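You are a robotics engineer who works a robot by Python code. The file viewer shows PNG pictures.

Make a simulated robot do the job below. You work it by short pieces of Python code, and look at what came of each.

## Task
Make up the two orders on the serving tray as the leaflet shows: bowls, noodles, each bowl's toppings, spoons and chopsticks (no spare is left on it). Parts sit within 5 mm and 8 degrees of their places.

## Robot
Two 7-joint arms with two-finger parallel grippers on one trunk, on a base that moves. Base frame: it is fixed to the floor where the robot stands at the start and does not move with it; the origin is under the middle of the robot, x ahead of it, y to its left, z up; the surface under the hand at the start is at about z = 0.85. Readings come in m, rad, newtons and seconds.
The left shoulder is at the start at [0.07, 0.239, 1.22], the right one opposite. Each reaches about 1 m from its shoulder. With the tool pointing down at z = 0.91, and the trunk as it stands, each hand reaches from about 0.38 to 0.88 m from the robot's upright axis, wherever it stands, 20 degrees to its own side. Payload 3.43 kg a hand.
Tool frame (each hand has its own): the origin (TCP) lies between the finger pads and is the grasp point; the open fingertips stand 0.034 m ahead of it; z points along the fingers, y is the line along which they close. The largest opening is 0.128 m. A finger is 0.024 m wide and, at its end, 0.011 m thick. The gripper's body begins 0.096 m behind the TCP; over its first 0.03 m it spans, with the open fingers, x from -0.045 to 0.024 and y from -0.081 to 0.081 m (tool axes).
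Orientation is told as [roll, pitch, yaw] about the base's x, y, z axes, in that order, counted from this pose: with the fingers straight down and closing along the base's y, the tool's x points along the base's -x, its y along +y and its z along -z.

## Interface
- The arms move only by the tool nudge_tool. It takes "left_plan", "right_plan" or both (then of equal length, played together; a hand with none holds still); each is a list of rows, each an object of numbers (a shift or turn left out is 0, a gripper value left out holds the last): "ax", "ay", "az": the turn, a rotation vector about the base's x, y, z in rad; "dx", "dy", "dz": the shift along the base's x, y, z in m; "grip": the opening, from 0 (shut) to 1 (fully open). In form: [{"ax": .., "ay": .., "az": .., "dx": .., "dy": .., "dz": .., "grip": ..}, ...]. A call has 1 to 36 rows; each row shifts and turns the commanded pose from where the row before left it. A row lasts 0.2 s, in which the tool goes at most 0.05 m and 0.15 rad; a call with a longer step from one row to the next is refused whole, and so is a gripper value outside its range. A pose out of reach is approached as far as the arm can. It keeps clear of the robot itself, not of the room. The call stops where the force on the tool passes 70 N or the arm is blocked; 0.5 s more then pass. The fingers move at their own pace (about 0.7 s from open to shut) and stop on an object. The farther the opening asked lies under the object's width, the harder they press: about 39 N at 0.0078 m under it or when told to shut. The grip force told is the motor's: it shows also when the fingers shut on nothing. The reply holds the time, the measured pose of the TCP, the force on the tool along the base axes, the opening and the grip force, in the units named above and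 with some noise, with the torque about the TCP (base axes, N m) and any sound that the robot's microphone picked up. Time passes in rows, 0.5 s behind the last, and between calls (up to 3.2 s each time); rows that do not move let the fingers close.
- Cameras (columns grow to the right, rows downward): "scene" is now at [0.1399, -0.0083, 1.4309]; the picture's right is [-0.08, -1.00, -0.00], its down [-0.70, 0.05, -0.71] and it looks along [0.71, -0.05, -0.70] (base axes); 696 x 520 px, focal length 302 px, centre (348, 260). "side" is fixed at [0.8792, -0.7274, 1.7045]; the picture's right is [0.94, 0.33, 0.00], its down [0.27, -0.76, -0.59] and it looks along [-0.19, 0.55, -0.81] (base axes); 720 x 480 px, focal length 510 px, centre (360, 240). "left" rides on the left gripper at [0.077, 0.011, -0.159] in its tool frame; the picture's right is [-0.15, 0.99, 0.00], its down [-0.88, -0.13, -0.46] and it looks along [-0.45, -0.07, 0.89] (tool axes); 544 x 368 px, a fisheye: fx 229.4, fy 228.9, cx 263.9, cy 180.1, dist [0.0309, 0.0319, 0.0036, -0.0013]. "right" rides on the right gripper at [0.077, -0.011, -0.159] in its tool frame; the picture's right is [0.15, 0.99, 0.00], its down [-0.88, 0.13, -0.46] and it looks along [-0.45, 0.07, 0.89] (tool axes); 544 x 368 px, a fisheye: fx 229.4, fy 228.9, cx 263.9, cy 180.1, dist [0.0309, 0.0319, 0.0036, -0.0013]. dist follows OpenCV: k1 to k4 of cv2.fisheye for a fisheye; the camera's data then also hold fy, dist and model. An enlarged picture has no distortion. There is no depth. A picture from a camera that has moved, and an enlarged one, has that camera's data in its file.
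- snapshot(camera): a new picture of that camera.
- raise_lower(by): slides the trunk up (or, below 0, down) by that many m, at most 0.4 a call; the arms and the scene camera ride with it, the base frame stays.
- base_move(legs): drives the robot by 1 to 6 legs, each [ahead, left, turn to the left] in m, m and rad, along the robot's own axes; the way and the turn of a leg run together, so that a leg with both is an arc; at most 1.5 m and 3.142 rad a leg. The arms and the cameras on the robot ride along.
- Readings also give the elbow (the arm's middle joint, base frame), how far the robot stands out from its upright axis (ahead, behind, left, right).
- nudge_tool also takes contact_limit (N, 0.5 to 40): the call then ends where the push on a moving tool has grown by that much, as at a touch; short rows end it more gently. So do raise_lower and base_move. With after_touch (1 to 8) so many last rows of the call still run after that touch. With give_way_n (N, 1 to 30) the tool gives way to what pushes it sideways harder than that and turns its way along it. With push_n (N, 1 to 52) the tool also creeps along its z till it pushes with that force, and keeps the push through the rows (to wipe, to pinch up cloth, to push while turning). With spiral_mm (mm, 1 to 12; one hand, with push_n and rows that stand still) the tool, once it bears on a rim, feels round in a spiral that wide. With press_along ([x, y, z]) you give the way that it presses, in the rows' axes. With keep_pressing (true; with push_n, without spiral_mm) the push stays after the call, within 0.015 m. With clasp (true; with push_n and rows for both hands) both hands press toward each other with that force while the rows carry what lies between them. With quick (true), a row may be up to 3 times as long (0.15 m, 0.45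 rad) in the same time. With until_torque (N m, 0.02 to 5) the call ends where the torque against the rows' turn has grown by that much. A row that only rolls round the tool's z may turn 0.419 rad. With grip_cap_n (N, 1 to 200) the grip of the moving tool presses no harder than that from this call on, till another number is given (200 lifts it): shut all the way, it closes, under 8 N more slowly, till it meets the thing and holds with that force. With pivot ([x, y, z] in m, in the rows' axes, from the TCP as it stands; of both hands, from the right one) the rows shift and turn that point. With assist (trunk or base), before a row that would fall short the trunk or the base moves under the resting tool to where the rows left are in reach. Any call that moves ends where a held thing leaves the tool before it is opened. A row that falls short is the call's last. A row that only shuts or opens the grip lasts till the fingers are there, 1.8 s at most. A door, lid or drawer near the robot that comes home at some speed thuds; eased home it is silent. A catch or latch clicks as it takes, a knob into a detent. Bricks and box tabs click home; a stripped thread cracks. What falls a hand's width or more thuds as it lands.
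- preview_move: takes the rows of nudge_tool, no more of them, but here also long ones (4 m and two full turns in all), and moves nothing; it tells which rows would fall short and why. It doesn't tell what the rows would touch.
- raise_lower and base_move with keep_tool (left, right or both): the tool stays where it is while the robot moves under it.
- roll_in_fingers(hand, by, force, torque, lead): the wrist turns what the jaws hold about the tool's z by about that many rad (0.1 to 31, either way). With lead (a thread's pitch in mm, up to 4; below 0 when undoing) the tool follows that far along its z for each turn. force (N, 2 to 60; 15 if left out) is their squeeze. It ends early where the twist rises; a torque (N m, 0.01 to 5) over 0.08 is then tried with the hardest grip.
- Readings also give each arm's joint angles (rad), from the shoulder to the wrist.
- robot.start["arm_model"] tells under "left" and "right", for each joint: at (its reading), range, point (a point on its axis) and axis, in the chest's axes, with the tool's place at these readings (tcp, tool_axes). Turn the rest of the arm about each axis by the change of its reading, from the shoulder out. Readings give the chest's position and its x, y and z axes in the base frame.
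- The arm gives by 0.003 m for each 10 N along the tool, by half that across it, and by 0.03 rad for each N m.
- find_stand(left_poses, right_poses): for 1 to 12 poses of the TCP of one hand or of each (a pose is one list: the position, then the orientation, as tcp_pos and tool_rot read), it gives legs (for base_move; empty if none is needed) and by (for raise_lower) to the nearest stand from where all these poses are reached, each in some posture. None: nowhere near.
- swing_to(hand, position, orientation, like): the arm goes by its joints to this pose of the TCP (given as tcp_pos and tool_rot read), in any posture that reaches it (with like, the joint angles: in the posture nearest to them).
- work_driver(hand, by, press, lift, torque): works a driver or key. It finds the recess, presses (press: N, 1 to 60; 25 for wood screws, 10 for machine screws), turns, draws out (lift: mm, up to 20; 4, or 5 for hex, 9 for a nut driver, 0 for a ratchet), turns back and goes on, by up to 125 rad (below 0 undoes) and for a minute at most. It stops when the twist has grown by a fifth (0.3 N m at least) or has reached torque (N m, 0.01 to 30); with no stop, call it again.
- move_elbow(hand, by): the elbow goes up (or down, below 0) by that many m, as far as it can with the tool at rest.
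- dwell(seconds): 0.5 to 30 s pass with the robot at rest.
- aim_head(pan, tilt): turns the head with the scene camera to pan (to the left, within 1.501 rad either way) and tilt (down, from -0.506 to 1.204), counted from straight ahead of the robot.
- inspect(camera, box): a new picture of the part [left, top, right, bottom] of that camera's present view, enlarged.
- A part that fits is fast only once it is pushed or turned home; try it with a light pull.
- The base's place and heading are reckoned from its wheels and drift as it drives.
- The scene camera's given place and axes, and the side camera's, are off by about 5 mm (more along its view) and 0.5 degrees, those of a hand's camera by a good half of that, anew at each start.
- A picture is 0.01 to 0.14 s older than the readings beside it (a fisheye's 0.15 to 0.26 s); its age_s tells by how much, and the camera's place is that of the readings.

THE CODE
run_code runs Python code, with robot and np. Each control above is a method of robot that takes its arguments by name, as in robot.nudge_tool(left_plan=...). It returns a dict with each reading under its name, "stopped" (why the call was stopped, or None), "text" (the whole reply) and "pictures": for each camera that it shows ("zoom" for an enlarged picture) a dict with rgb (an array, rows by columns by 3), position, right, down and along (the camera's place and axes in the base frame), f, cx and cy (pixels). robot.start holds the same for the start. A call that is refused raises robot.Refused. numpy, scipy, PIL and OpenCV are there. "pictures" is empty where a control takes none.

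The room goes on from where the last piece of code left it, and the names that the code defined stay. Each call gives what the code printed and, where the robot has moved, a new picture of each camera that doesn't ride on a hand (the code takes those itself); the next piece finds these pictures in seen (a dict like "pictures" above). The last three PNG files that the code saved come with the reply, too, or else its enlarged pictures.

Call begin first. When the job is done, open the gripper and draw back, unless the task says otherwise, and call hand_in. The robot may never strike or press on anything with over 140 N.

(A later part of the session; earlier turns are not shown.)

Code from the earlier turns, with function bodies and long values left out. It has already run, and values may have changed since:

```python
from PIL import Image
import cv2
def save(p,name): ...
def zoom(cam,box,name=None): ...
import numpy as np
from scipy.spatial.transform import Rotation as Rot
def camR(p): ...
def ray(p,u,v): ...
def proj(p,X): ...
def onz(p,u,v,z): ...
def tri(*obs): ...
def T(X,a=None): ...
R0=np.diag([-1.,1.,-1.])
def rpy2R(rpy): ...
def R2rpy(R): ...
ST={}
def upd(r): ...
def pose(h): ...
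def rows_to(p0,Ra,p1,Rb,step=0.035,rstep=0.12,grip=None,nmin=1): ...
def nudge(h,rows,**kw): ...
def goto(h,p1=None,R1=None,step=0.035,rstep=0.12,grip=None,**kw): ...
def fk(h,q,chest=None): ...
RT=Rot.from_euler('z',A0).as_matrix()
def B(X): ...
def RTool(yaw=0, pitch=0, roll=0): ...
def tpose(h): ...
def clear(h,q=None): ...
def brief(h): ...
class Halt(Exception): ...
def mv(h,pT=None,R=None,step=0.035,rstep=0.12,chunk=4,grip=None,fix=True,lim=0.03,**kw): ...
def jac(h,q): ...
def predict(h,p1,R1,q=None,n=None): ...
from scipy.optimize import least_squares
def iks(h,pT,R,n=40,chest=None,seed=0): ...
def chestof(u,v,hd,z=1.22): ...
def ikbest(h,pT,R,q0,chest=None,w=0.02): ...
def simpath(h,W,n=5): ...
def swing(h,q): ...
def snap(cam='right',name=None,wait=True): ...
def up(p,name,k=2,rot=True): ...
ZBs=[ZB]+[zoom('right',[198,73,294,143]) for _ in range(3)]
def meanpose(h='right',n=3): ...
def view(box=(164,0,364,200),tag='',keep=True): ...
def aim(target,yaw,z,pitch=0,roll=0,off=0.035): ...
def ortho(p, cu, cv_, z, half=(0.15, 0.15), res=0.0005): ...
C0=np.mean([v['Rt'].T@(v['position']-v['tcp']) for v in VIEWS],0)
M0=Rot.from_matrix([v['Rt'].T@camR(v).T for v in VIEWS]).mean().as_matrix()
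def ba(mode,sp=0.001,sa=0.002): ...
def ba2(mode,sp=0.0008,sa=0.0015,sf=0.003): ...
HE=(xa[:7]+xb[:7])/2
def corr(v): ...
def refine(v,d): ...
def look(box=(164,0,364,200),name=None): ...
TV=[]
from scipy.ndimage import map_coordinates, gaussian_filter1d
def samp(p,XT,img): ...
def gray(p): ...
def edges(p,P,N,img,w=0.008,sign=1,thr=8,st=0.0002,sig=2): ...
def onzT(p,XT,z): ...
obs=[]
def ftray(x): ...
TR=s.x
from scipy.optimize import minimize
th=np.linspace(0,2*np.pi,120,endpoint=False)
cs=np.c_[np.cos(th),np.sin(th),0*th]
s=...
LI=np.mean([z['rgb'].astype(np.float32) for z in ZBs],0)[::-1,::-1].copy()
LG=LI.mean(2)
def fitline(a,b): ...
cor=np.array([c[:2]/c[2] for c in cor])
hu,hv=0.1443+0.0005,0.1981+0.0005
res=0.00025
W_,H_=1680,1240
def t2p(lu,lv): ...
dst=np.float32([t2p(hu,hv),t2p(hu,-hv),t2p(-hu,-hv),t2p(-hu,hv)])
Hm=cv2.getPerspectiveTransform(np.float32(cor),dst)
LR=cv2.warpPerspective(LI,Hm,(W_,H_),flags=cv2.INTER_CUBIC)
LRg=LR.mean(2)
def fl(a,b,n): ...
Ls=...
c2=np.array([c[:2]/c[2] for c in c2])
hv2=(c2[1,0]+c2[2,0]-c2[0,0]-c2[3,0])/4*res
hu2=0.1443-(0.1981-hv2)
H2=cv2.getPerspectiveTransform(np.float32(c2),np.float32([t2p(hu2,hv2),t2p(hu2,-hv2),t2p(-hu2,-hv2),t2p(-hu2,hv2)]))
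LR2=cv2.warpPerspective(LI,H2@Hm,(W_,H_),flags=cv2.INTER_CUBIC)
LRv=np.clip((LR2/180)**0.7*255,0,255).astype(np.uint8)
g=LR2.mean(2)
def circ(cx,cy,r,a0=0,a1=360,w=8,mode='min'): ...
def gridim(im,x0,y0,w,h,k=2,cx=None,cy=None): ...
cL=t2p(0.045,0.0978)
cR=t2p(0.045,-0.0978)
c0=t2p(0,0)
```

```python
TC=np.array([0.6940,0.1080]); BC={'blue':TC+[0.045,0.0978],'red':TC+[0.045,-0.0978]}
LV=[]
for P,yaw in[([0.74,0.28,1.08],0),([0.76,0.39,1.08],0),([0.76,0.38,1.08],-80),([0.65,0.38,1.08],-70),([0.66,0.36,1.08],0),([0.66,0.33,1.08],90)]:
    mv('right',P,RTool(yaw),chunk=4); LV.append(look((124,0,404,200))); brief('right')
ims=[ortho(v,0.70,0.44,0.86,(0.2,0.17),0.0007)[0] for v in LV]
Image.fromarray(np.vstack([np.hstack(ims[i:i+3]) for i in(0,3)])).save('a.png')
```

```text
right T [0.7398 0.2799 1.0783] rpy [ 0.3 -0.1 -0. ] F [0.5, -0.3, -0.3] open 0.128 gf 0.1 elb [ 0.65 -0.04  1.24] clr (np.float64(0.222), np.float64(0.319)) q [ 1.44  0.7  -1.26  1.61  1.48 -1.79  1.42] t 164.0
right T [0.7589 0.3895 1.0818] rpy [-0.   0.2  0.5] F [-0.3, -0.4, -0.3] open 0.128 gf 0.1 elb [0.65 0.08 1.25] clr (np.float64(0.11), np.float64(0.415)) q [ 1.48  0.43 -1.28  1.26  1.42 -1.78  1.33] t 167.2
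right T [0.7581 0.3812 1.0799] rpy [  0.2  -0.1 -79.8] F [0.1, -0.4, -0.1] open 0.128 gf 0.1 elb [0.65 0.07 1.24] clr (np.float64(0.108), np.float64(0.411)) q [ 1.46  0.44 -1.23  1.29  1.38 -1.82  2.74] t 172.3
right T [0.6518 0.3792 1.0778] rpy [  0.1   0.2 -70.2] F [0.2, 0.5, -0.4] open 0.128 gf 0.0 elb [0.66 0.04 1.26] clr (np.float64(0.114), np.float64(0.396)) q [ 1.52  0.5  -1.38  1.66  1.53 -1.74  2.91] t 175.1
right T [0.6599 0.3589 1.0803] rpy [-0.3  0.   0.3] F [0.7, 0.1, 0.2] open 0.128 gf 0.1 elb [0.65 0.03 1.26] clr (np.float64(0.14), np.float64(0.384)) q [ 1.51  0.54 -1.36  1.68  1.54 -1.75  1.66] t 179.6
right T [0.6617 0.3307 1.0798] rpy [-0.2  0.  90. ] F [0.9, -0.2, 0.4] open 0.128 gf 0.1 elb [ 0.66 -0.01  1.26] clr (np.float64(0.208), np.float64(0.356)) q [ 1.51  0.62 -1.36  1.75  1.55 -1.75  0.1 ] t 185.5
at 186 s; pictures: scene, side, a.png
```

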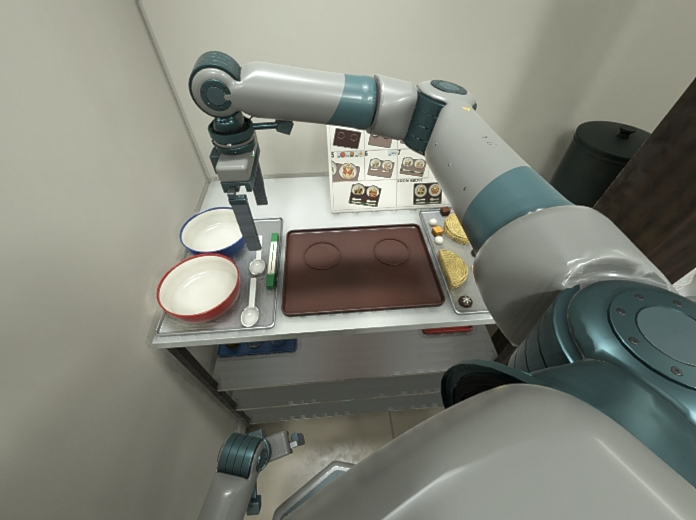

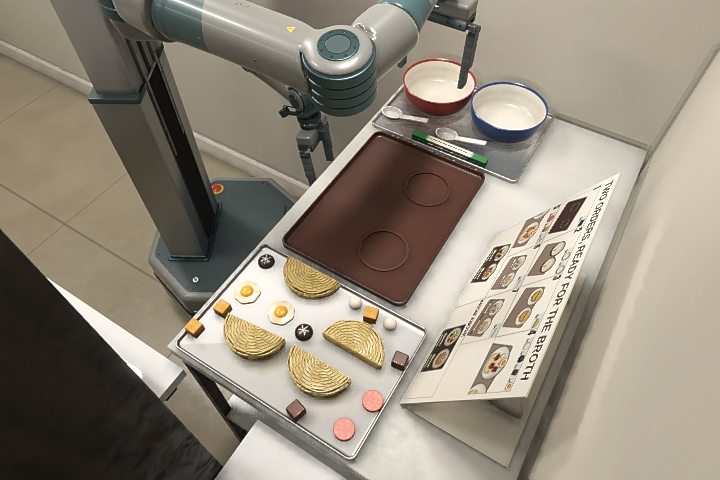

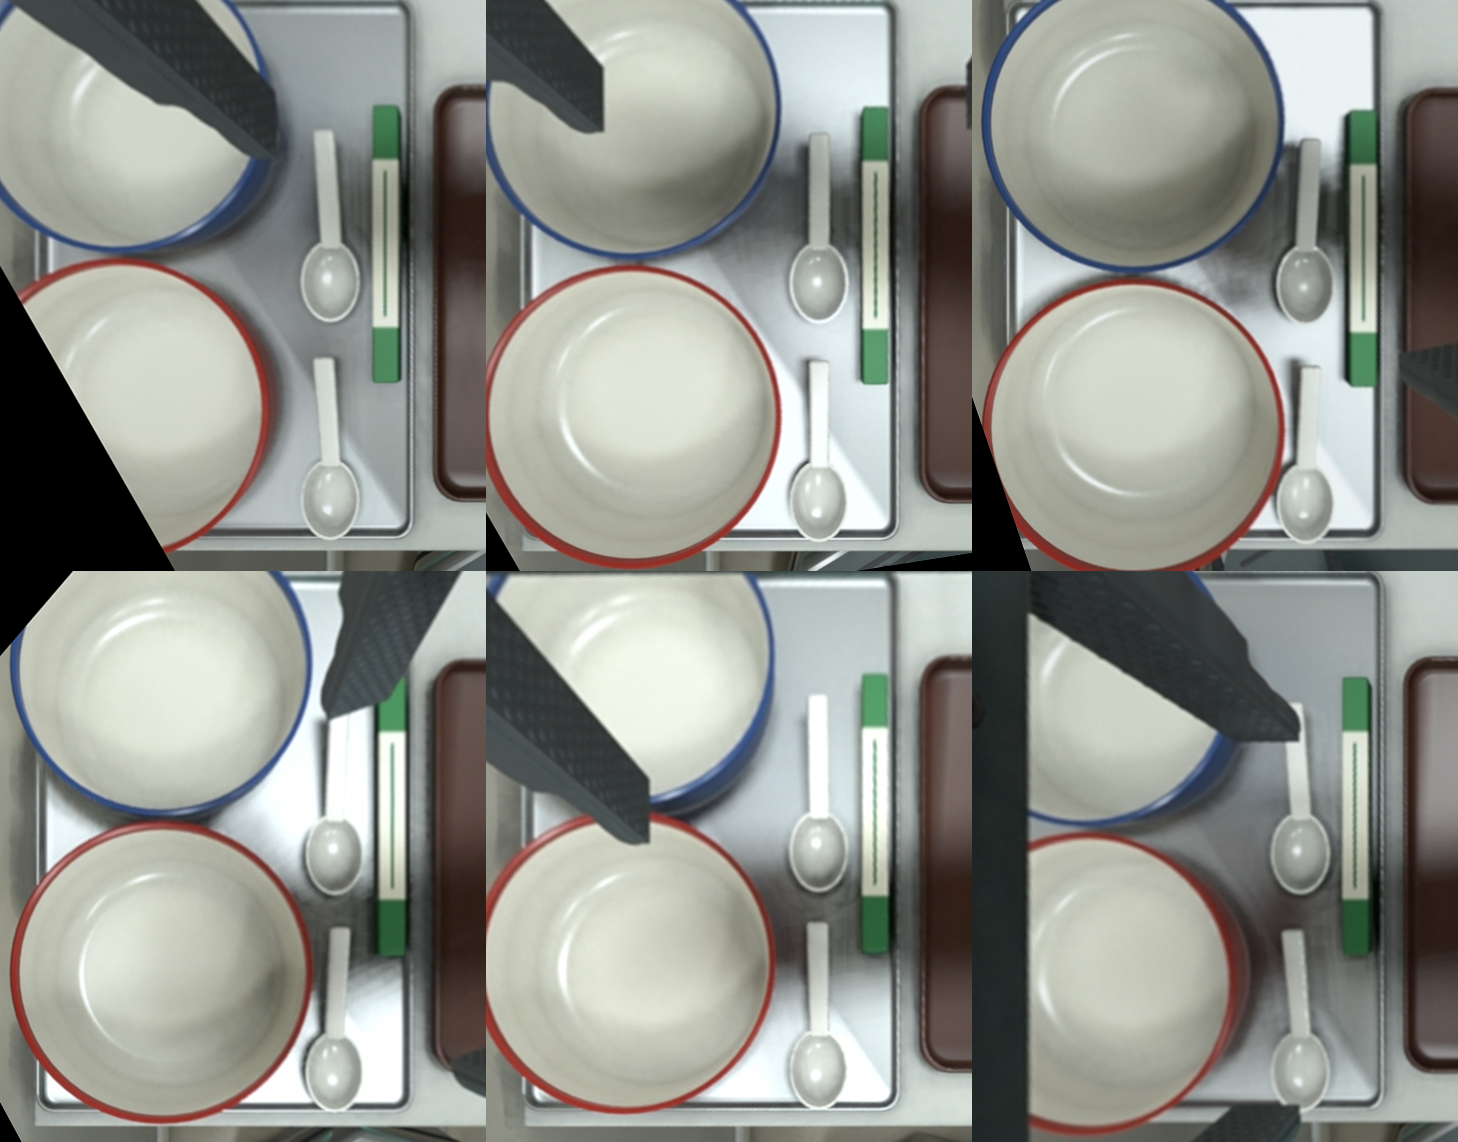

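```python
def chroma(p,col):
    im=p['rgb'].astype(np.float32); s=im.sum(2)+30
    return 255*((im[...,2]-im[...,0])/s if col=='blue' else (im[...,0]-im[...,1])/s)
def fitrim(views,col,c0,z0=0.925,r0=0.0855,fix=None,w=0.010,verbose=True):
    x=np.array([c0[0],c0[1],z0,r0])
    for it in range(3):
        obs=[]
        for p in views:
            E,ok=edges(p,x[:3]+x[3]*cs,-cs,gray(p),w=w if it==0 else 0.003,sign=1,thr=15)
            if len(E)==0: continue
            n=(E-x[:3]); n/=np.linalg.norm(n,axis=1)[:,None]
            ch=samp(p,E+n*0.0015,chroma(p,col)); k=ch>25
            if k.sum()>5: obs.append((p,E[k]))
        def f(y):
            if fix is not None: y=np.r_[y[:2],fix]
            return np.concatenate([np.linalg.norm(onzT(p,E,y[2])[:,:2]-y[:2],axis=1)-y[3] for p,E in obs])*1e3
        s=least_squares(f,x if fix is None else x[:2],loss='cauchy',f_scale=0.5,x_scale=0.001); x=s.x if fix is None else np.r_[s.x,fix]
    if verbose: print(col,x,'n',len(s.fun),'med',np.median(np.abs(s.fun)).round(2))
    return x
bB=fitrim(LV,'blue',[0.80,0.493]); bR=fitrim(LV,'red',[0.622,0.493])
mv('right',[0.71,0.24,0.95],RTool(90,-55),chunk=4); brief('right')
p=snap(name='a.png')
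SV=look((120,20,420,220),'b.png')
```

```text
blue [0.8038 0.4903 0.9115 0.0868] n 474 med 0.61
red [0.6196 0.4899 0.913  0.0863] n 609 med 0.43
right T [0.7084 0.2395 0.9488] rpy [  0.6 -55.2  89.6] F [-0.2, 0.4, 0.0] open 0.128 gf 0.1 elb [ 0.56 -0.25  1.15] clr (np.float64(0.346), np.float64(0.111)) q [ 0.81  1.15 -1.11  1.84  1.83 -0.57 -0.76] t 189.8
at 191 s; pictures: scene, side, a.png, b.png
```

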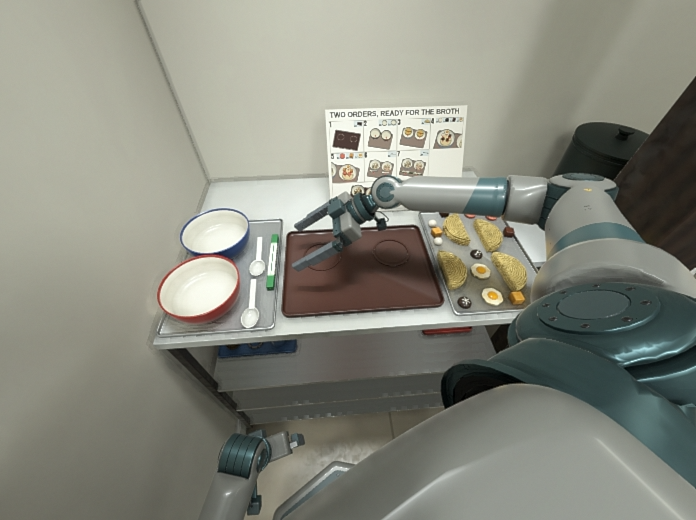

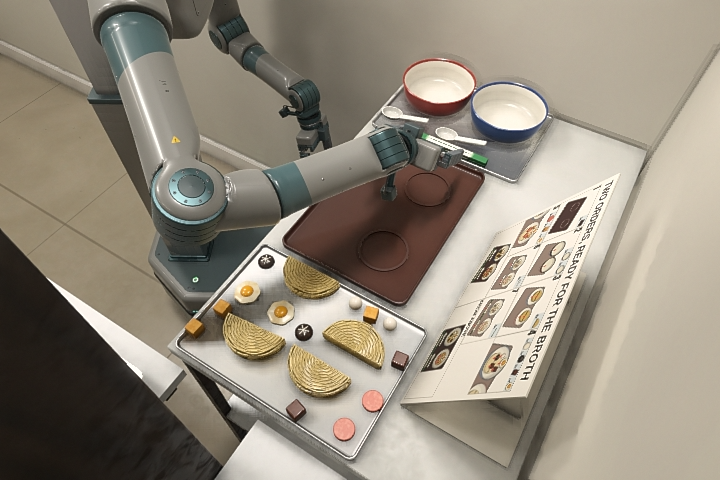

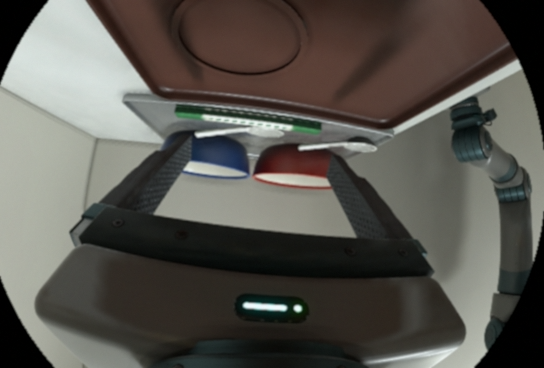

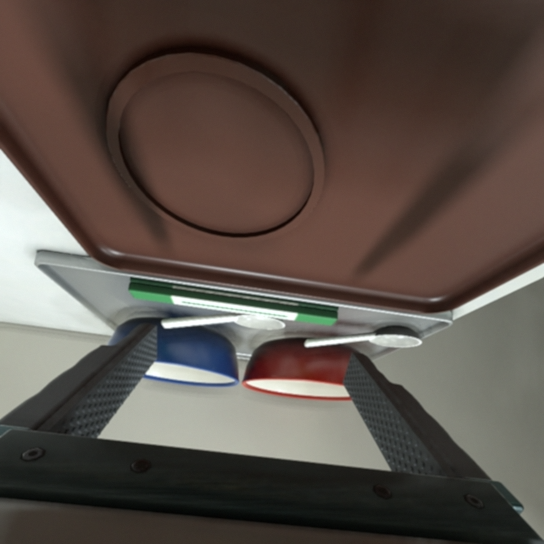

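```python
def plane(p,O,e1,e2,w,h,res=0.0002,grid=0.01):
    # O: centre; e1: picture right; e2: picture up (table frame)
    O,e1,e2=map(lambda a:np.array(a,float),(O,e1,e2)); nx,ny=int(w/res),int(h/res)
    a=(np.arange(nx)+.5)*res-w/2; b=h/2-(np.arange(ny)+.5)*res; A,Bb=np.meshgrid(a,b)
    X=(O+A[...,None]*e1+Bb[...,None]*e2).reshape(-1,3)@RT.T; uv=proj(p,X).reshape(ny,nx,2).astype(np.float32)
    im=cv2.remap(p['rgb'],uv[...,0],uv[...,1],cv2.INTER_CUBIC).copy()
    if grid:
        o=im.copy(); o1=O@e1; o2=O@e2
        for m in np.arange(np.ceil((o1-w/2)/grid),np.floor((o1+w/2)/grid)+1):
            x=int((m*grid-o1+w/2)/res); cv2.line(o,(x,0),(x,ny),(0,200,255),1); cv2.putText(im,'%d'%round(abs(m*grid*1e3)),(x+1,11),0,0.38,(255,0,0),1); cv2.putText(o,'%d'%round(abs(m*grid*1e3)),(x+1,11),0,0.38,(255,0,0),1)
        for m in np.arange(np.ceil((o2-h/2)/grid),np.floor((o2+h/2)/grid)+1):
            y=int((h/2-(m*grid-o2))/res); cv2.line(o,(0,y),(nx,y),(0,200,255),1); cv2.putText(im,'%d'%round(m*grid*1e3),(1,y-2),0,0.38,(255,0,0),1); cv2.putText(o,'%d'%round(m*grid*1e3),(1,y-2),0,0.38,(255,0,0),1)
        im=cv2.addWeighted(im,0.6,o,0.4,0)
    return im
SV2=look((190,100,340,200)); SV3=look((280,110,390,200))
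print(T(SV2['position']))
Image.fromarray(np.vstack([plane(SV2,[0.71,0.49,0.89],[1,0,0],[0,0,1],0.32,0.1),plane(SV2,[0.71,0.378,0.87],[1,0,0],[0,0,1],0.32,0.07),plane(SV3,[0.66,0.378,0.87],[1,0,0],[0,0,1],0.32,0.07),plane(SV2,[0.73,0.331,0.865],[1,0,0],[0,0,1],0.32,0.06)])).save('a.png')
```

```text
[0.7189 0.0647 0.9778]
at 192 s; pictures: scene, side, a.png
```

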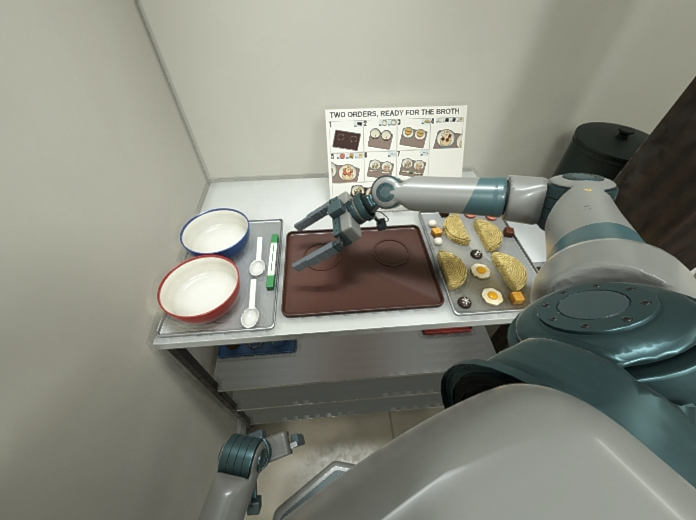

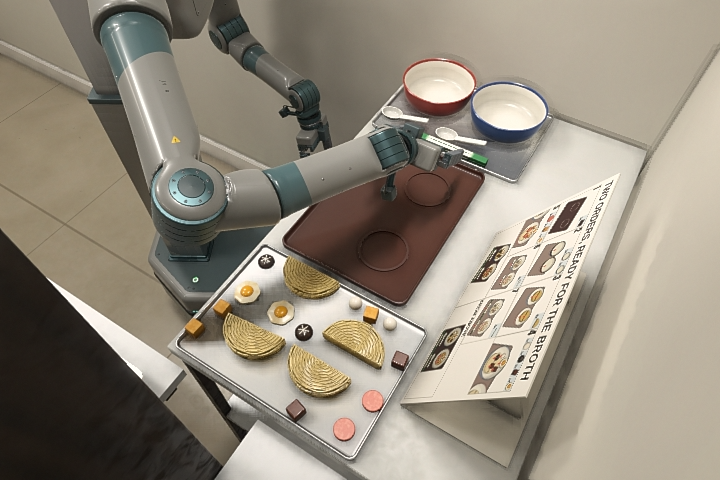

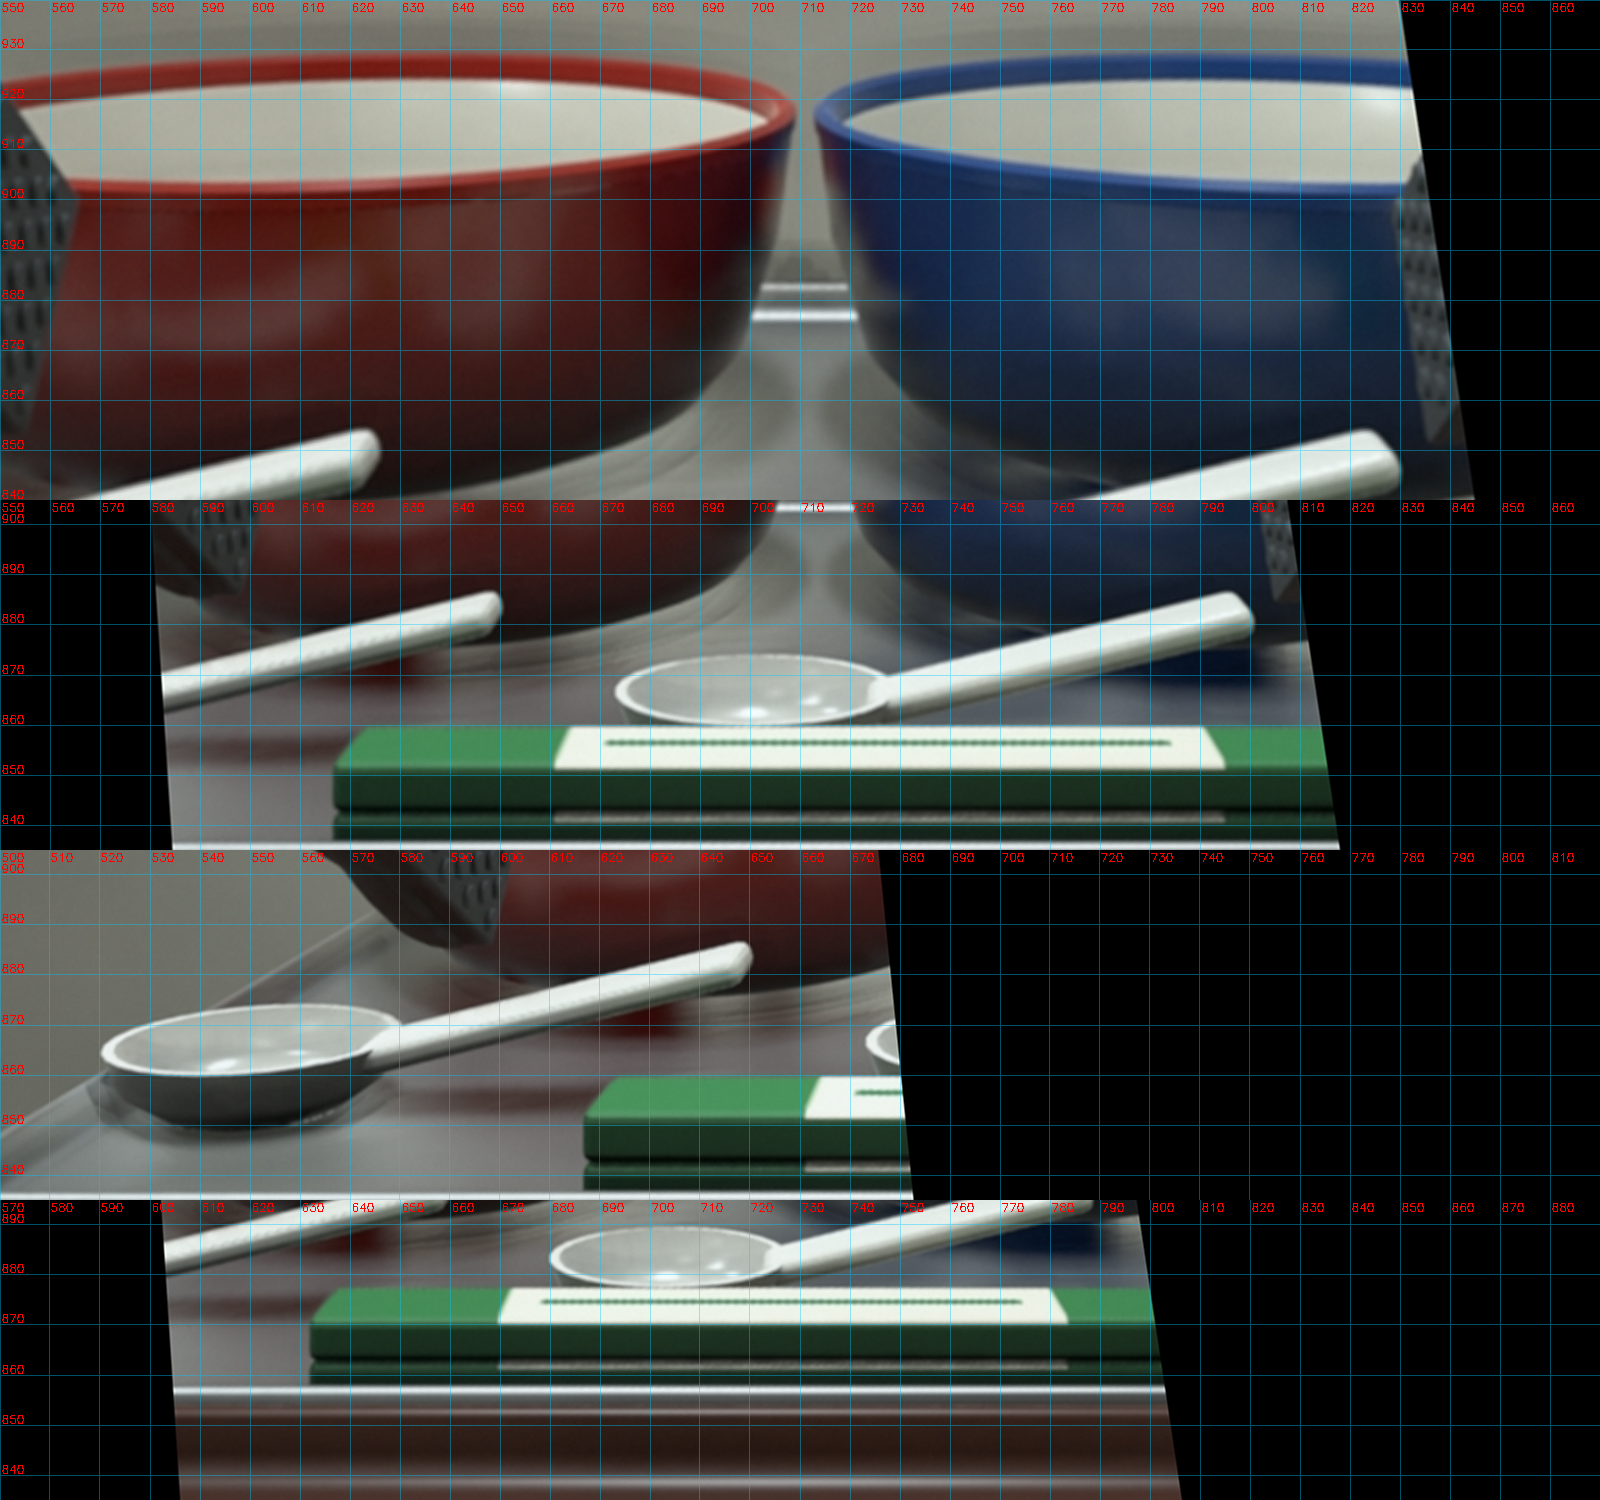

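```python
H='right'
def grip(w,n=1,**kw):
    return nudge(H,[dict(grip=float(np.clip(w/0.128,0,1)))]*n,**kw)
def down(dz,limit=3,stepz=0.002,**kw):
    n=int(np.ceil(dz/stepz)); r=upd(robot.nudge_tool(right_plan=[dict(dz=-dz/n)]*n,contact_limit=limit,**kw)); return r
mv(H,[0.66,0.11,0.96],RTool(0),chunk=4)
grip(0); F0=look((214,90,314,190),'a.png')
mv(H,[0.66,0.11,0.900],RTool(0)); brief(H)
r=down(0.02,2.5,0.001); print(r['stopped']); brief(H); r=upd(robot.dwell(seconds=0.5)); brief(H)
F1=look((214,90,314,190),'b.png')
sd=zoom('side',[350,170,430,230],'c.png')
mv(H,[0.66,0.11,0.93],RTool(0))
```

```text
right T [0.659  0.1107 0.9004] rpy [-0.2 -0.1  0. ] F [0.9, -0.5, -0.2] open 0.0 gf 30.3 elb [ 0.58 -0.22  1.16] clr (np.float64(0.391), np.float64(0.142)) q [ 0.98  1.09 -1.22  2.04  1.25 -1.52  1.44] t 200.5
stopped in row 15 (right hand): the force on the tool changed by as much as was asked; the commanded pose now lies on the row's line, as far along as the tool got
right T [0.6611 0.1074 0.8881] rpy [-0.2 -0.1  0. ] F [0.8, 0.8, -0.1] open 0.0 gf 30.0 elb [ 0.58 -0.22  1.16] clr (np.float64(0.392), np.float64(0.143)) q [ 0.98  1.09 -1.25  2.01  1.24 -1.49  1.43] t 204.0
right T [0.6608 0.1072 0.8881] rpy [-0.2 -0.1  0. ] F [-0.3, -0.6, 1.7] open 0.0 gf 30.5 elb [ 0.58 -0.22  1.16] clr (np.float64(0.392), np.float64(0.143)) q [ 0.97  1.09 -1.25  2.01  1.24 -1.49  1.43] t 204.5
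at 206 s; pictures: scene, side, a.png, b.png, c.png
```

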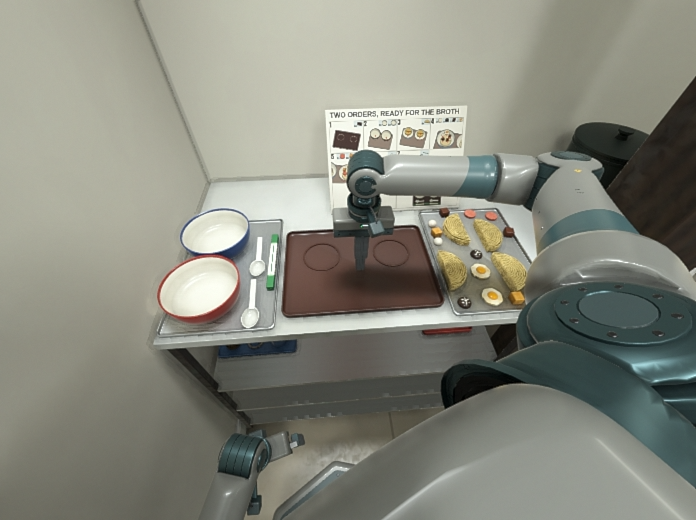

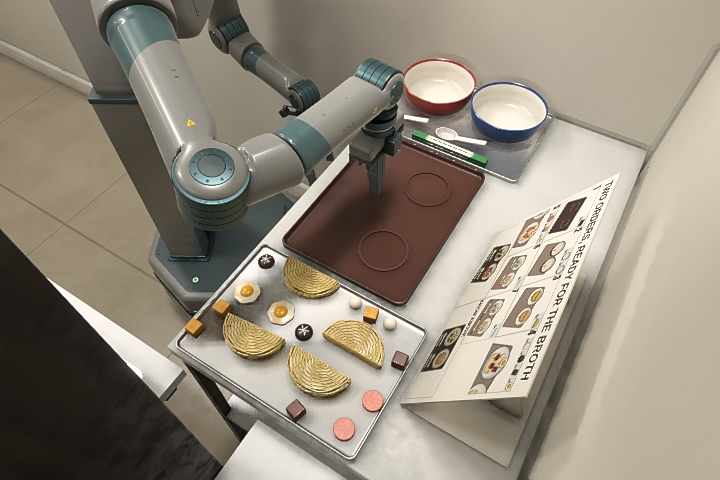

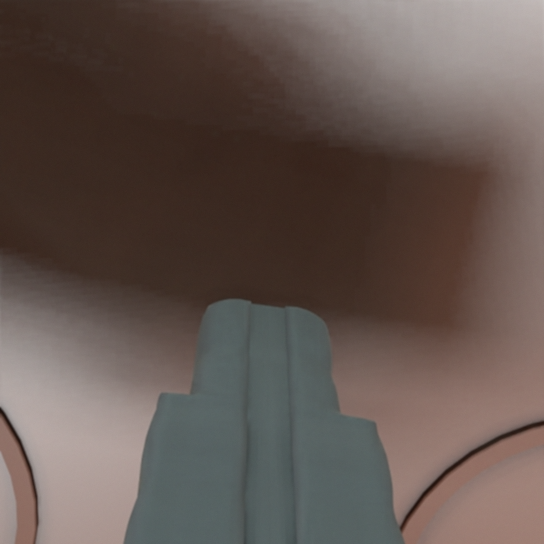

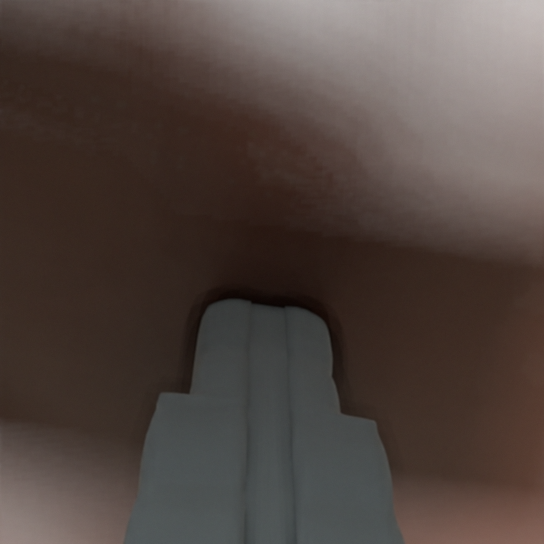

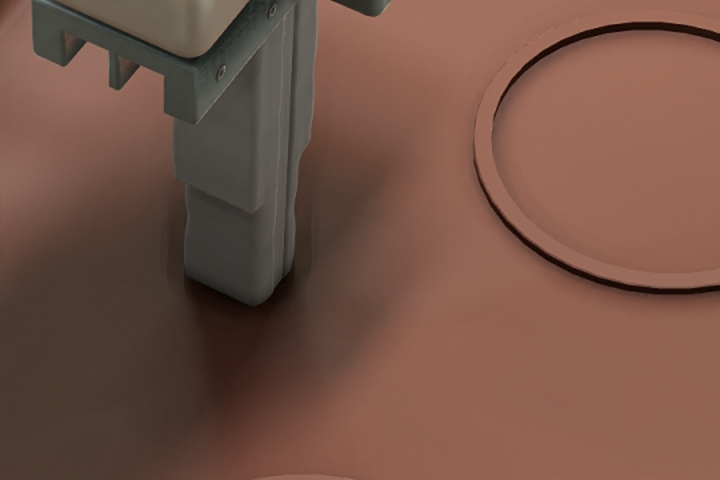

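```python
def toolcam(v):
    # the camera as mounted, expressed with the tool frame as the 'table' frame
    w=dict(v); M=M0@Rot.from_rotvec(HE[3:6]).as_matrix(); C=C0+M0@HE[:3]
    M=RT@M; w.update(position=RT@C,right=M[:,0],down=M[:,1],along=M[:,2]); return w
Image.fromarray(plane(toolcam(F0),[0.012,0,0.005],[0,-1,0],[0,0,-1],0.06,0.08,res=0.0001,grid=0.005)).save('a.png')
mv(H,[0.66,0.11,0.95],RTool(0)); print(tpose(H))
for i in range(6):
    nudge(H,[dict(dz=-0.002)]*4); print(tpose(H),ST['chest position'])
for i in range(3):
    nudge(H,[dict(dz=0.004)]*4); print(tpose(H))
for i in range(3):
    r=down(0.012,3,0.001); print(tpose(H),r['stopped'],ST['time'])
for i in range(6):
    d=B([0.0005,0,0]); nudge(H,[dict(dx=d[0],dy=d[1])]); print(tpose(H))
```

```text
(array([0.6602, 0.1115, 0.9488]), array([-0.1719,  0.1719, -0.204 ]))
(array([0.6595, 0.1101, 0.9404]), array([-0.1719,  0.1146, -0.204 ])) [0.0823, 0.1529, 1.2811]
(array([0.6595, 0.1111, 0.9315]), array([-0.1719,  0.1719, -0.204 ])) [0.0823, 0.1529, 1.2812]
(array([0.6581, 0.1103, 0.924 ]), array([-0.1719,  0.1146, -0.204 ])) [0.0823, 0.1529, 1.2812]
(array([0.6597, 0.1099, 0.9162]), array([-0.1719,  0.1719, -0.204 ])) [0.0822, 0.1528, 1.2811]
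(array([0.6593, 0.1103, 0.9098]), array([-0.1719,  0.1719, -0.204 ])) [0.0822, 0.1529, 1.2812]
(array([0.6597, 0.1097, 0.9004]), array([-0.1719,  0.1719, -0.204 ])) [0.0823, 0.1529, 1.2812]
(array([0.6598, 0.1097, 0.9172]), array([-0.1719,  0.1146, -0.204 ]))
(array([0.6593, 0.1114, 0.9321]), array([-0.1719,  0.1719, -0.204 ]))
(array([0.6608, 0.11  , 0.9493]), array([-0.1719,  0.1719, -0.204 ]))
(array([0.6586, 0.1113, 0.9356]), array([-0.1719,  0.1719, -0.204 ])) None 221.1
(array([0.6595, 0.1095, 0.9243]), array([-0.1719,  0.1719, -0.204 ])) None 223.9
(array([0.6598, 0.1105, 0.9135]), array([-0.1719,  0.1719, -0.204 ])) None 226.7
(array([0.6606, 0.1107, 0.9129]), array([-0.1719,  0.1719, -0.0894]))
(array([0.6605, 0.11  , 0.9126]), array([-0.1719,  0.1719, -0.204 ]))
(array([0.6605, 0.1099, 0.9125]), array([-0.1719,  0.1719, -0.204 ]))
(array([0.6627, 0.111 , 0.914 ]), array([-0.1719,  0.1719, -0.204 ]))
(array([0.6622, 0.1112, 0.9141]), array([-0.1719,  0.1719, -0.204 ]))
(array([0.6622, 0.1112, 0.9141]), array([-0.1719,  0.1719, -0.204 ]))
at 229 s; pictures: scene, side, a.png
```

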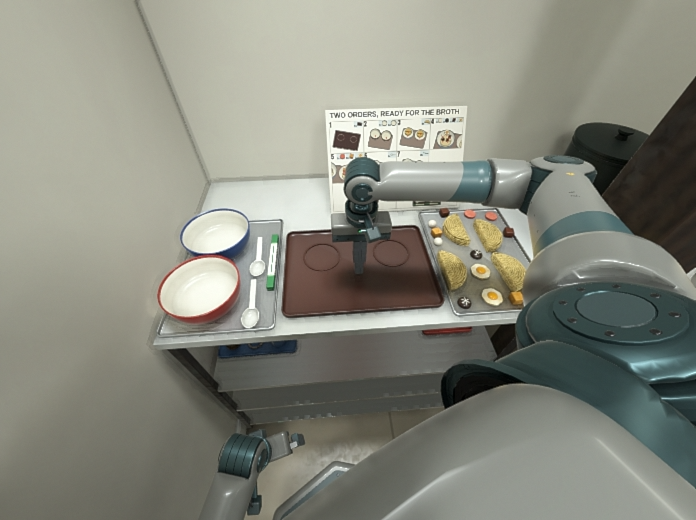

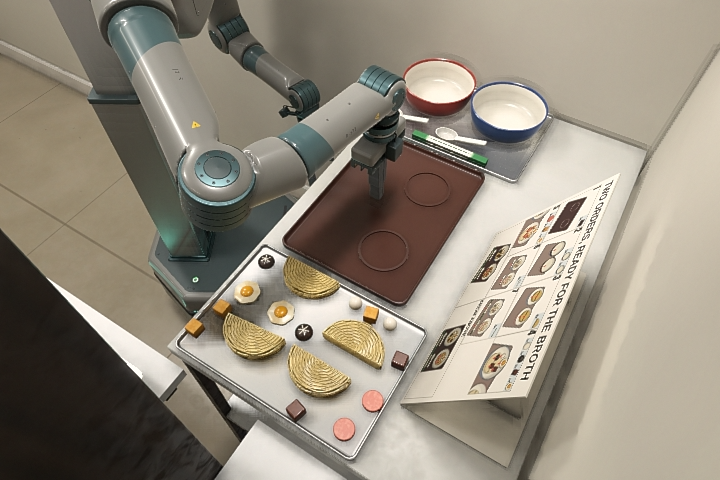

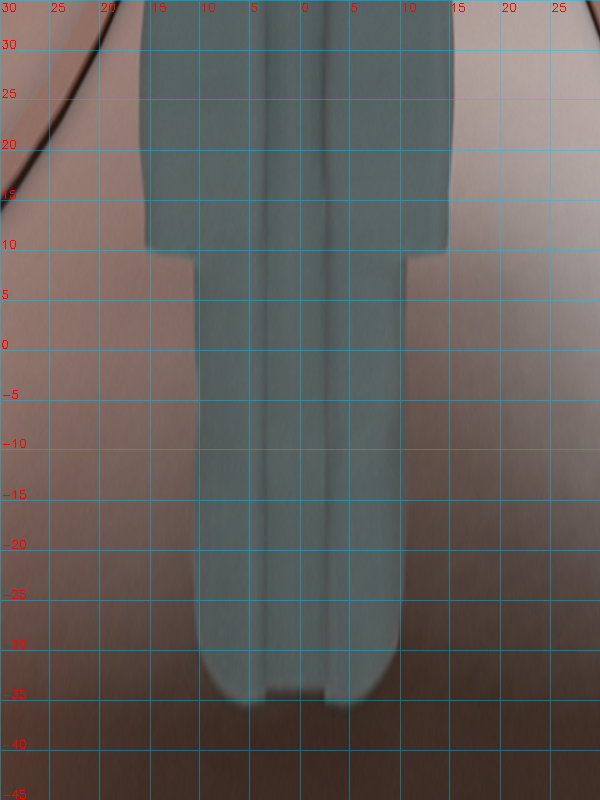

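```python
class E: pass
E.p=B([0.6624,0.1104,0.9128]); E.R=RTool(0,0.05,-0.05); E.vp=0.0004**2; E.vr=0.002**2; E.lastp=pose(H)[0]; E.lastR=pose(H)[1]
def fuse(p,R,fp=True,fr=True,sp=0.0007,sr=0.0022):
    if fp:
        if np.linalg.norm(p-E.p)>0.0035: E.vp=max(E.vp,0.002**2)
        k=E.vp/(E.vp+sp**2); E.p=E.p+k*(p-E.p); E.vp*=1-k
    if fr:
        d=Rot.from_matrix(R@E.R.T).as_rotvec()
        if np.linalg.norm(d)>0.012: E.vr=max(E.vr,0.008**2)
        k=E.vr/(E.vr+sr**2); E.R=Rot.from_rotvec(k*d).as_matrix()@E.R; E.vr*=1-k
def after(r,rows):
    p,R=pose(H)
    if r['stopped']:
        E.vp=0.0005**2; dp=np.sum([[w.get('dx',0),w.get('dy',0),w.get('dz',0)] for w in rows],0)
        if np.linalg.norm(dp)>0 and not any(w.get('ax') or w.get('ay') or w.get('az') for w in rows):
            d=dp/np.linalg.norm(dp); E.p=E.p+d*((p-E.p)@d); fuse(p,R,True,False)
        else: E.p=p; E.R=R
    else:
        L=0;Aa=0
        for w in rows:
            d=np.array([w.get('dx',0),w.get('dy',0),w.get('dz',0)]); a=np.array([w.get('ax',0),w.get('ay',0),w.get('az',0)])
            E.p=E.p+d; E.R=Rot.from_rotvec(a).as_matrix()@E.R; L+=np.linalg.norm(d); Aa+=np.linalg.norm(a)
        E.vp+=(0.003*L)**2+(0.0003*Aa)**2+(0.00008**2 if L>0 else 0); E.vr+=(0.004*L)**2+(0.001*Aa)**2
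        fuse(p,R,np.linalg.norm(p-E.lastp)>0.0009,np.linalg.norm(Rot.from_matrix(R@E.lastR.T).as_rotvec())>0.003)
    E.lastp,E.lastR=p,R
def nud(rows,**kw):
    r=upd(robot.nudge_tool(right_plan=rows,**kw)); after(r,rows)
    for k in r:
        if 'sound' in k or 'heard' in k: print('SOUND',k,r[k])
    return r
def go(pT=None,R=None,step=0.035,rstep=0.12,chunk=8,grip=None,fix=True,**kw):
    p1=E.p if pT is None else B(pT); R1=E.R if R is None else R
    rows=rows_to(E.p,E.R,p1,R1,step,rstep,None if grip is None else grip/0.128)
    for i in range(0,len(rows),chunk):
        r=nud(rows[i:i+chunk],**kw)
        if r['stopped']: st(); raise Halt(r['stopped'])
        if min(clear(H))<0.012: st(); raise Halt('clearance')
    e=np.linalg.norm(pose(H)[0]-p1); a=np.linalg.norm(Rot.from_matrix(R1@pose(H)[1].T).as_rotvec())
    if e>0.008 or a>0.04: st(); print(r['text'][-500:]); raise Halt('fell short %.3f %.3f'%(e,a))
    if fix and (np.linalg.norm(E.p-p1)>0.0004 or np.linalg.norm(Rot.from_matrix(R1@E.R.T).as_rotvec())>0.004): r=nud(rows_to(E.p,E.R,p1,R1,step,rstep),**kw)
    return r
def est(): return T(E.p),Rot.from_matrix(RT.T@E.R@R0).as_euler('xyz',degrees=True)
def st(tag=''):
    p,e=est(); print(tag,'est',p,e.round(1),'meas',tpose(H)[0],'F',ST['right_ft_force'],'Tq',ST['right_ft_torque'],'open',ST['right_opening'],'gf',ST['right_gripper_force'],'q7',ST['right_joint angles'][6],'clr',[float(c) for c in clear(H)],'t',ST['time'])
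def grip(w,n=1,**kw): return nud([dict(grip=float(np.clip(w/0.128,0,1)))]*n,**kw)
def push(dT,limit=3,stepz=0.001,**kw):
    d=B(dT); n=int(min(36,np.ceil(np.linalg.norm(d)/stepz))); return nud([dict(dx=d[0]/n,dy=d[1]/n,dz=d[2]/n)]*n,contact_limit=limit,**kw)
CM=M0@Rot.from_rotvec(HE[3:6]).as_matrix(); CC=C0+M0@HE[:3]
def look(box=(164,0,364,200),name=None):
    upd(robot.dwell(seconds=0.5)); z=dict(zoom('right',box))
    Rc=camR(z).T@M0.T; pc=np.array(z['position'])-Rc@C0
    if not hasattr(E,'lastc') or np.linalg.norm(pc-E.lastc)>0.0009: fuse(pc,Rc,True,True,sp=0.0009); E.lastc=pc
    M=E.R@CM; z.update(position=E.p+E.R@CC,right=M[:,0],down=M[:,1],along=M[:,2],f=z['f']*(1+HE[6]),tcp=E.p.copy(),Rt=E.R.copy())
    if name: save(z,name)
    return z
def rimgrasp(c,ang=-40,tilt=12,zr=0.918):
    R=RTool(ang,0,tilt); y=np.array([-np.sin(np.radians(ang)),np.cos(np.radians(ang)),0])
    P=np.array([c[0],c[1],zr+0.003])-y*0.0885
    return P,R,T(R[:,2])
cB=np.array([0.8032,0.4902]); cRd=np.array([0.6194,0.4900])
P,R,zt=rimgrasp(cB)
go([0.70,0.25,1.02],RTool(-20),grip=0.034); go(P-zt*0.06,R); st()
v=look(name='a.png'); print(fitrim([v],'blue',cB,fix=[0.9135,0.0853]))
```

```text
est [0.7385 0.4131 0.9786] [ 12.   0. -40.] meas [0.7387 0.4134 0.9775] F [0.0, 0.3, 0.2] Tq [0.0, -0.01, 0.0] open 0.034 gf 0.0 q7 2.143 clr [0.118, 0.401] t 233.7
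blue [0.8036 0.4911 0.9135 0.0853] n 72 med 0.63
[0.8036 0.4911 0.9135 0.0853]
at 234 s; pictures: scene, side, a.png
```

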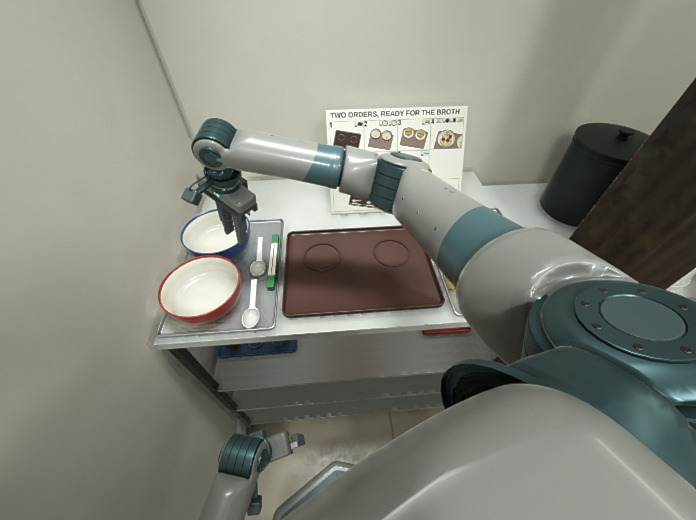

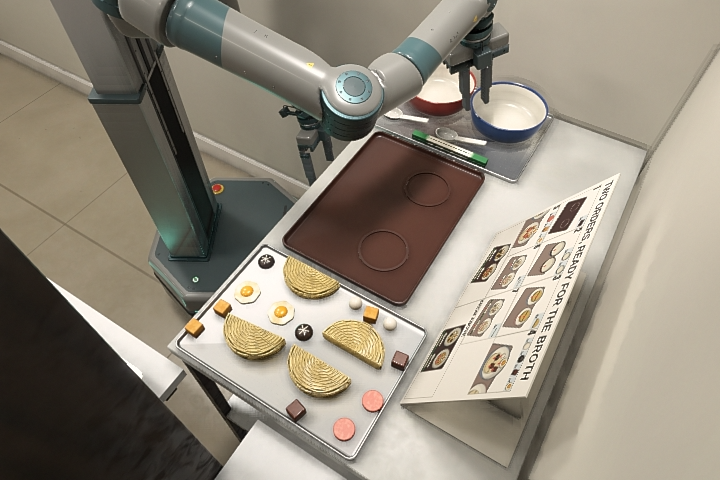

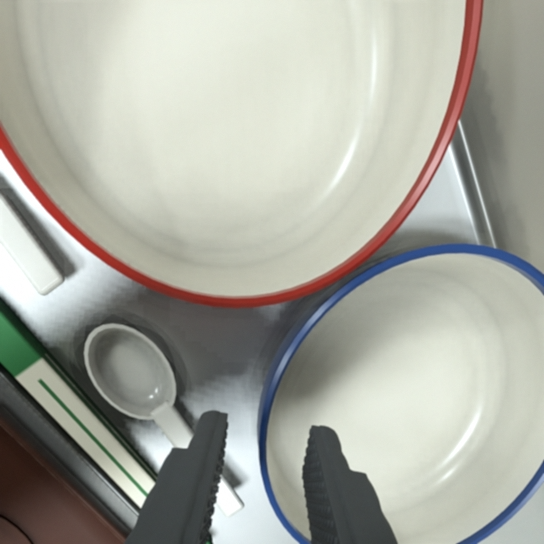

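```python
go(P-zt*0.035,R,step=0.012)
r=push(zt*0.035,limit=4,stepz=0.004); print(r['stopped']); st()
if not r['stopped']:
    grip(0.012,grip_cap_n=200); st(); grip(0,n=2); st()
    BOX=(190,10,440,210)
    g0=look(BOX,'a.png')
```

```text
None
 est [0.7457 0.4224 0.9203] [ 12.   0. -40.] meas [0.7452 0.4223 0.9191] F [0.4, 0.1, 0.6] Tq [0.02, -0.04, 0.0] open 0.034 gf 0.0 q7 2.096 clr [0.11, 0.408] t 238.7
 est [0.7456 0.4221 0.9199] [ 12.1  -0.  -40. ] meas [0.7453 0.4214 0.9188] F [0.5, 0.4, 0.7] Tq [-0.04, 0.0, -0.02] open 0.012 gf 0.0 q7 2.101 clr [0.11, 0.407] t 239.5
 est [0.7453 0.4219 0.9194] [ 12.  -0. -40.] meas [0.7441 0.4212 0.9176] F [-0.5, -1.0, 0.4] Tq [-0.09, 0.17, -0.01] open 0.0054 gf 38.8 q7 2.098 clr [0.11, 0.408] t 241.0
at 241 s; pictures: scene, side, a.png
```

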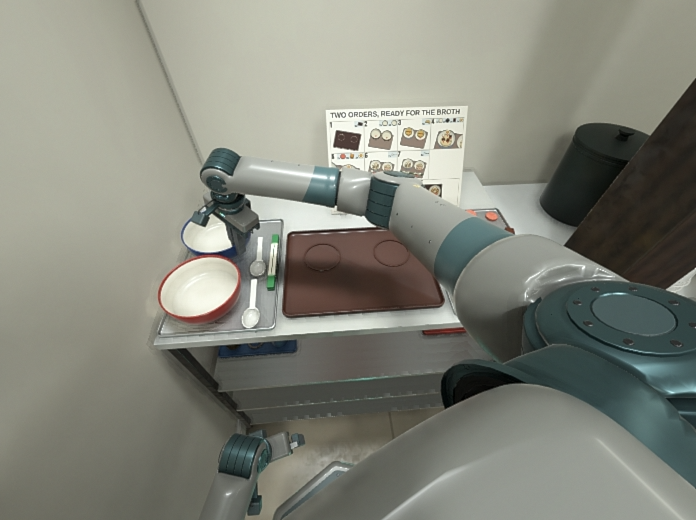

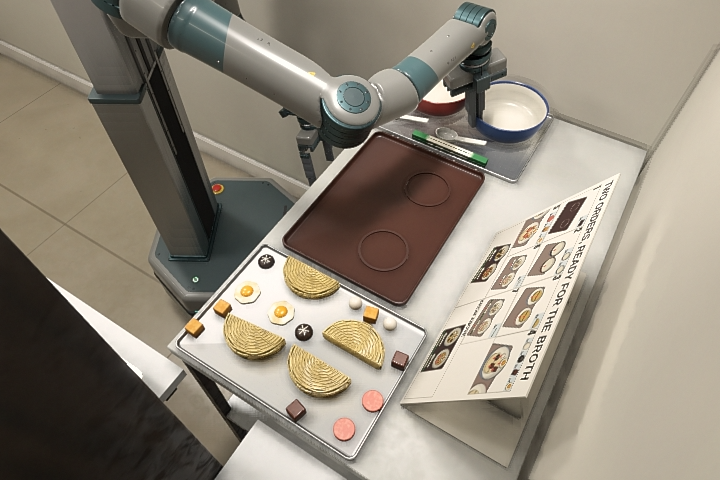

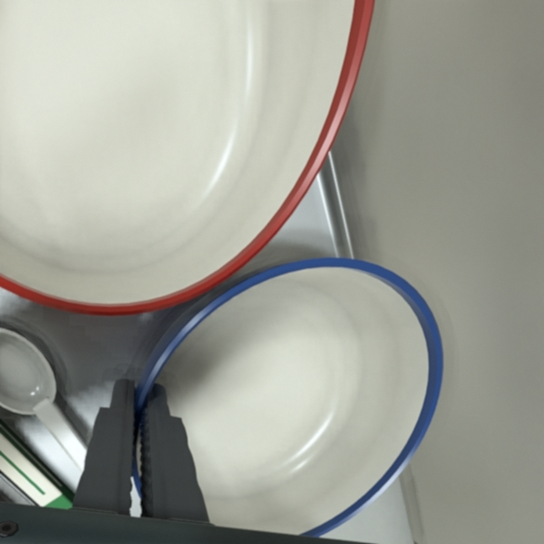

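```python
P0=est()[0]
go(P0+[0.002,0,0.012],step=0.004,fix=False); st()
go(P0+[0.006,-0.005,0.085],step=0.012,fix=False); st()
g1=look(BOX,'a.png')
def fitrim3(p,col,c0,n0=(0,0,1),r0=0.0853,w=0.006):
    # full pose of the colour line inside the rim, from one view
    x=np.r_[c0,n0[0]/n0[2],n0[1]/n0[2]]; cam=T(p['position'])
    for it in range(4):
        n=np.array([x[3],x[4],1]); n/=np.linalg.norm(n); e1=np.cross([0,1,0],n); e1/=np.linalg.norm(e1); e2=np.cross(n,e1)
        rad=cs[:,:1]*e1+cs[:,1:2]*e2
        Eg,ok=edges(p,x[:3]+r0*rad,-rad,gray(p),w=w if it==0 else 0.003,sign=1,thr=15)
        rr=rad[ok]; k=samp(p,Eg+rr*0.0015,chroma(p,col))>25
        d=Eg-cam; d/=np.linalg.norm(d,axis=1)[:,None]
        k&=(d*rr).sum(1)>-0.18     # only where the inner wall faces the camera
        d=d[k]
        def f(y):
            n=np.array([y[3],y[4],1]); n/=np.linalg.norm(n); X=cam+d*(((y[:3]-cam)@n)/(d@n))[:,None]
            return np.r_[(np.linalg.norm(X-y[:3],axis=1)-r0)*1e3]
        s=least_squares(f,x,loss='cauchy',f_scale=0.3,x_scale=[.001,.001,.001,.01,.01]); x=s.x
    print(col,'centre',x[:3],'tilt deg',np.degrees(x[3:]).round(2),'n',len(d),'med',np.median(np.abs(s.fun)).round(2)); return x
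x0=fitrim3(g0,'blue',[*cB,0.9135]); x1=fitrim3(g1,'blue',x0[:3]+T(g1['tcp']-g0['tcp']))
print(T(g1['tcp']-g0['tcp']),x1-x0)
Image.fromarray(np.hstack([g0['rgb'],g1['rgb']])).save('a.png')
```

```text
est [0.7473 0.4222 0.9311] [ 12.  -0. -40.] meas [0.7483 0.4237 0.9301] F [0.1, 0.0, -1.9] Tq [-0.11, 0.17, 0.02] open 0.0053 gf 39.1 q7 2.1 clr [0.109, 0.408] t 242.6
 est [0.7511 0.4167 1.0044] [ 12.1  -0.  -39.9] meas [0.7509 0.4157 1.0048] F [-0.8, -0.3, -3.0] Tq [-0.12, 0.16, 0.0] open 0.0053 gf 39.5 q7 2.117 clr [0.117, 0.404] t 244.5
blue centre [0.8025 0.4869 0.9186] tilt deg [-0.97 -1.79] n 60 med 0.01
blue centre [0.8083 0.4816 1.0038] tilt deg [-1.04 -1.87] n 59 med 0.01
[ 0.0059 -0.0053  0.0852] [ 0.0058 -0.0053  0.0852 -0.0012 -0.0014]
at 245 s; pictures: scene, side, a.png
```

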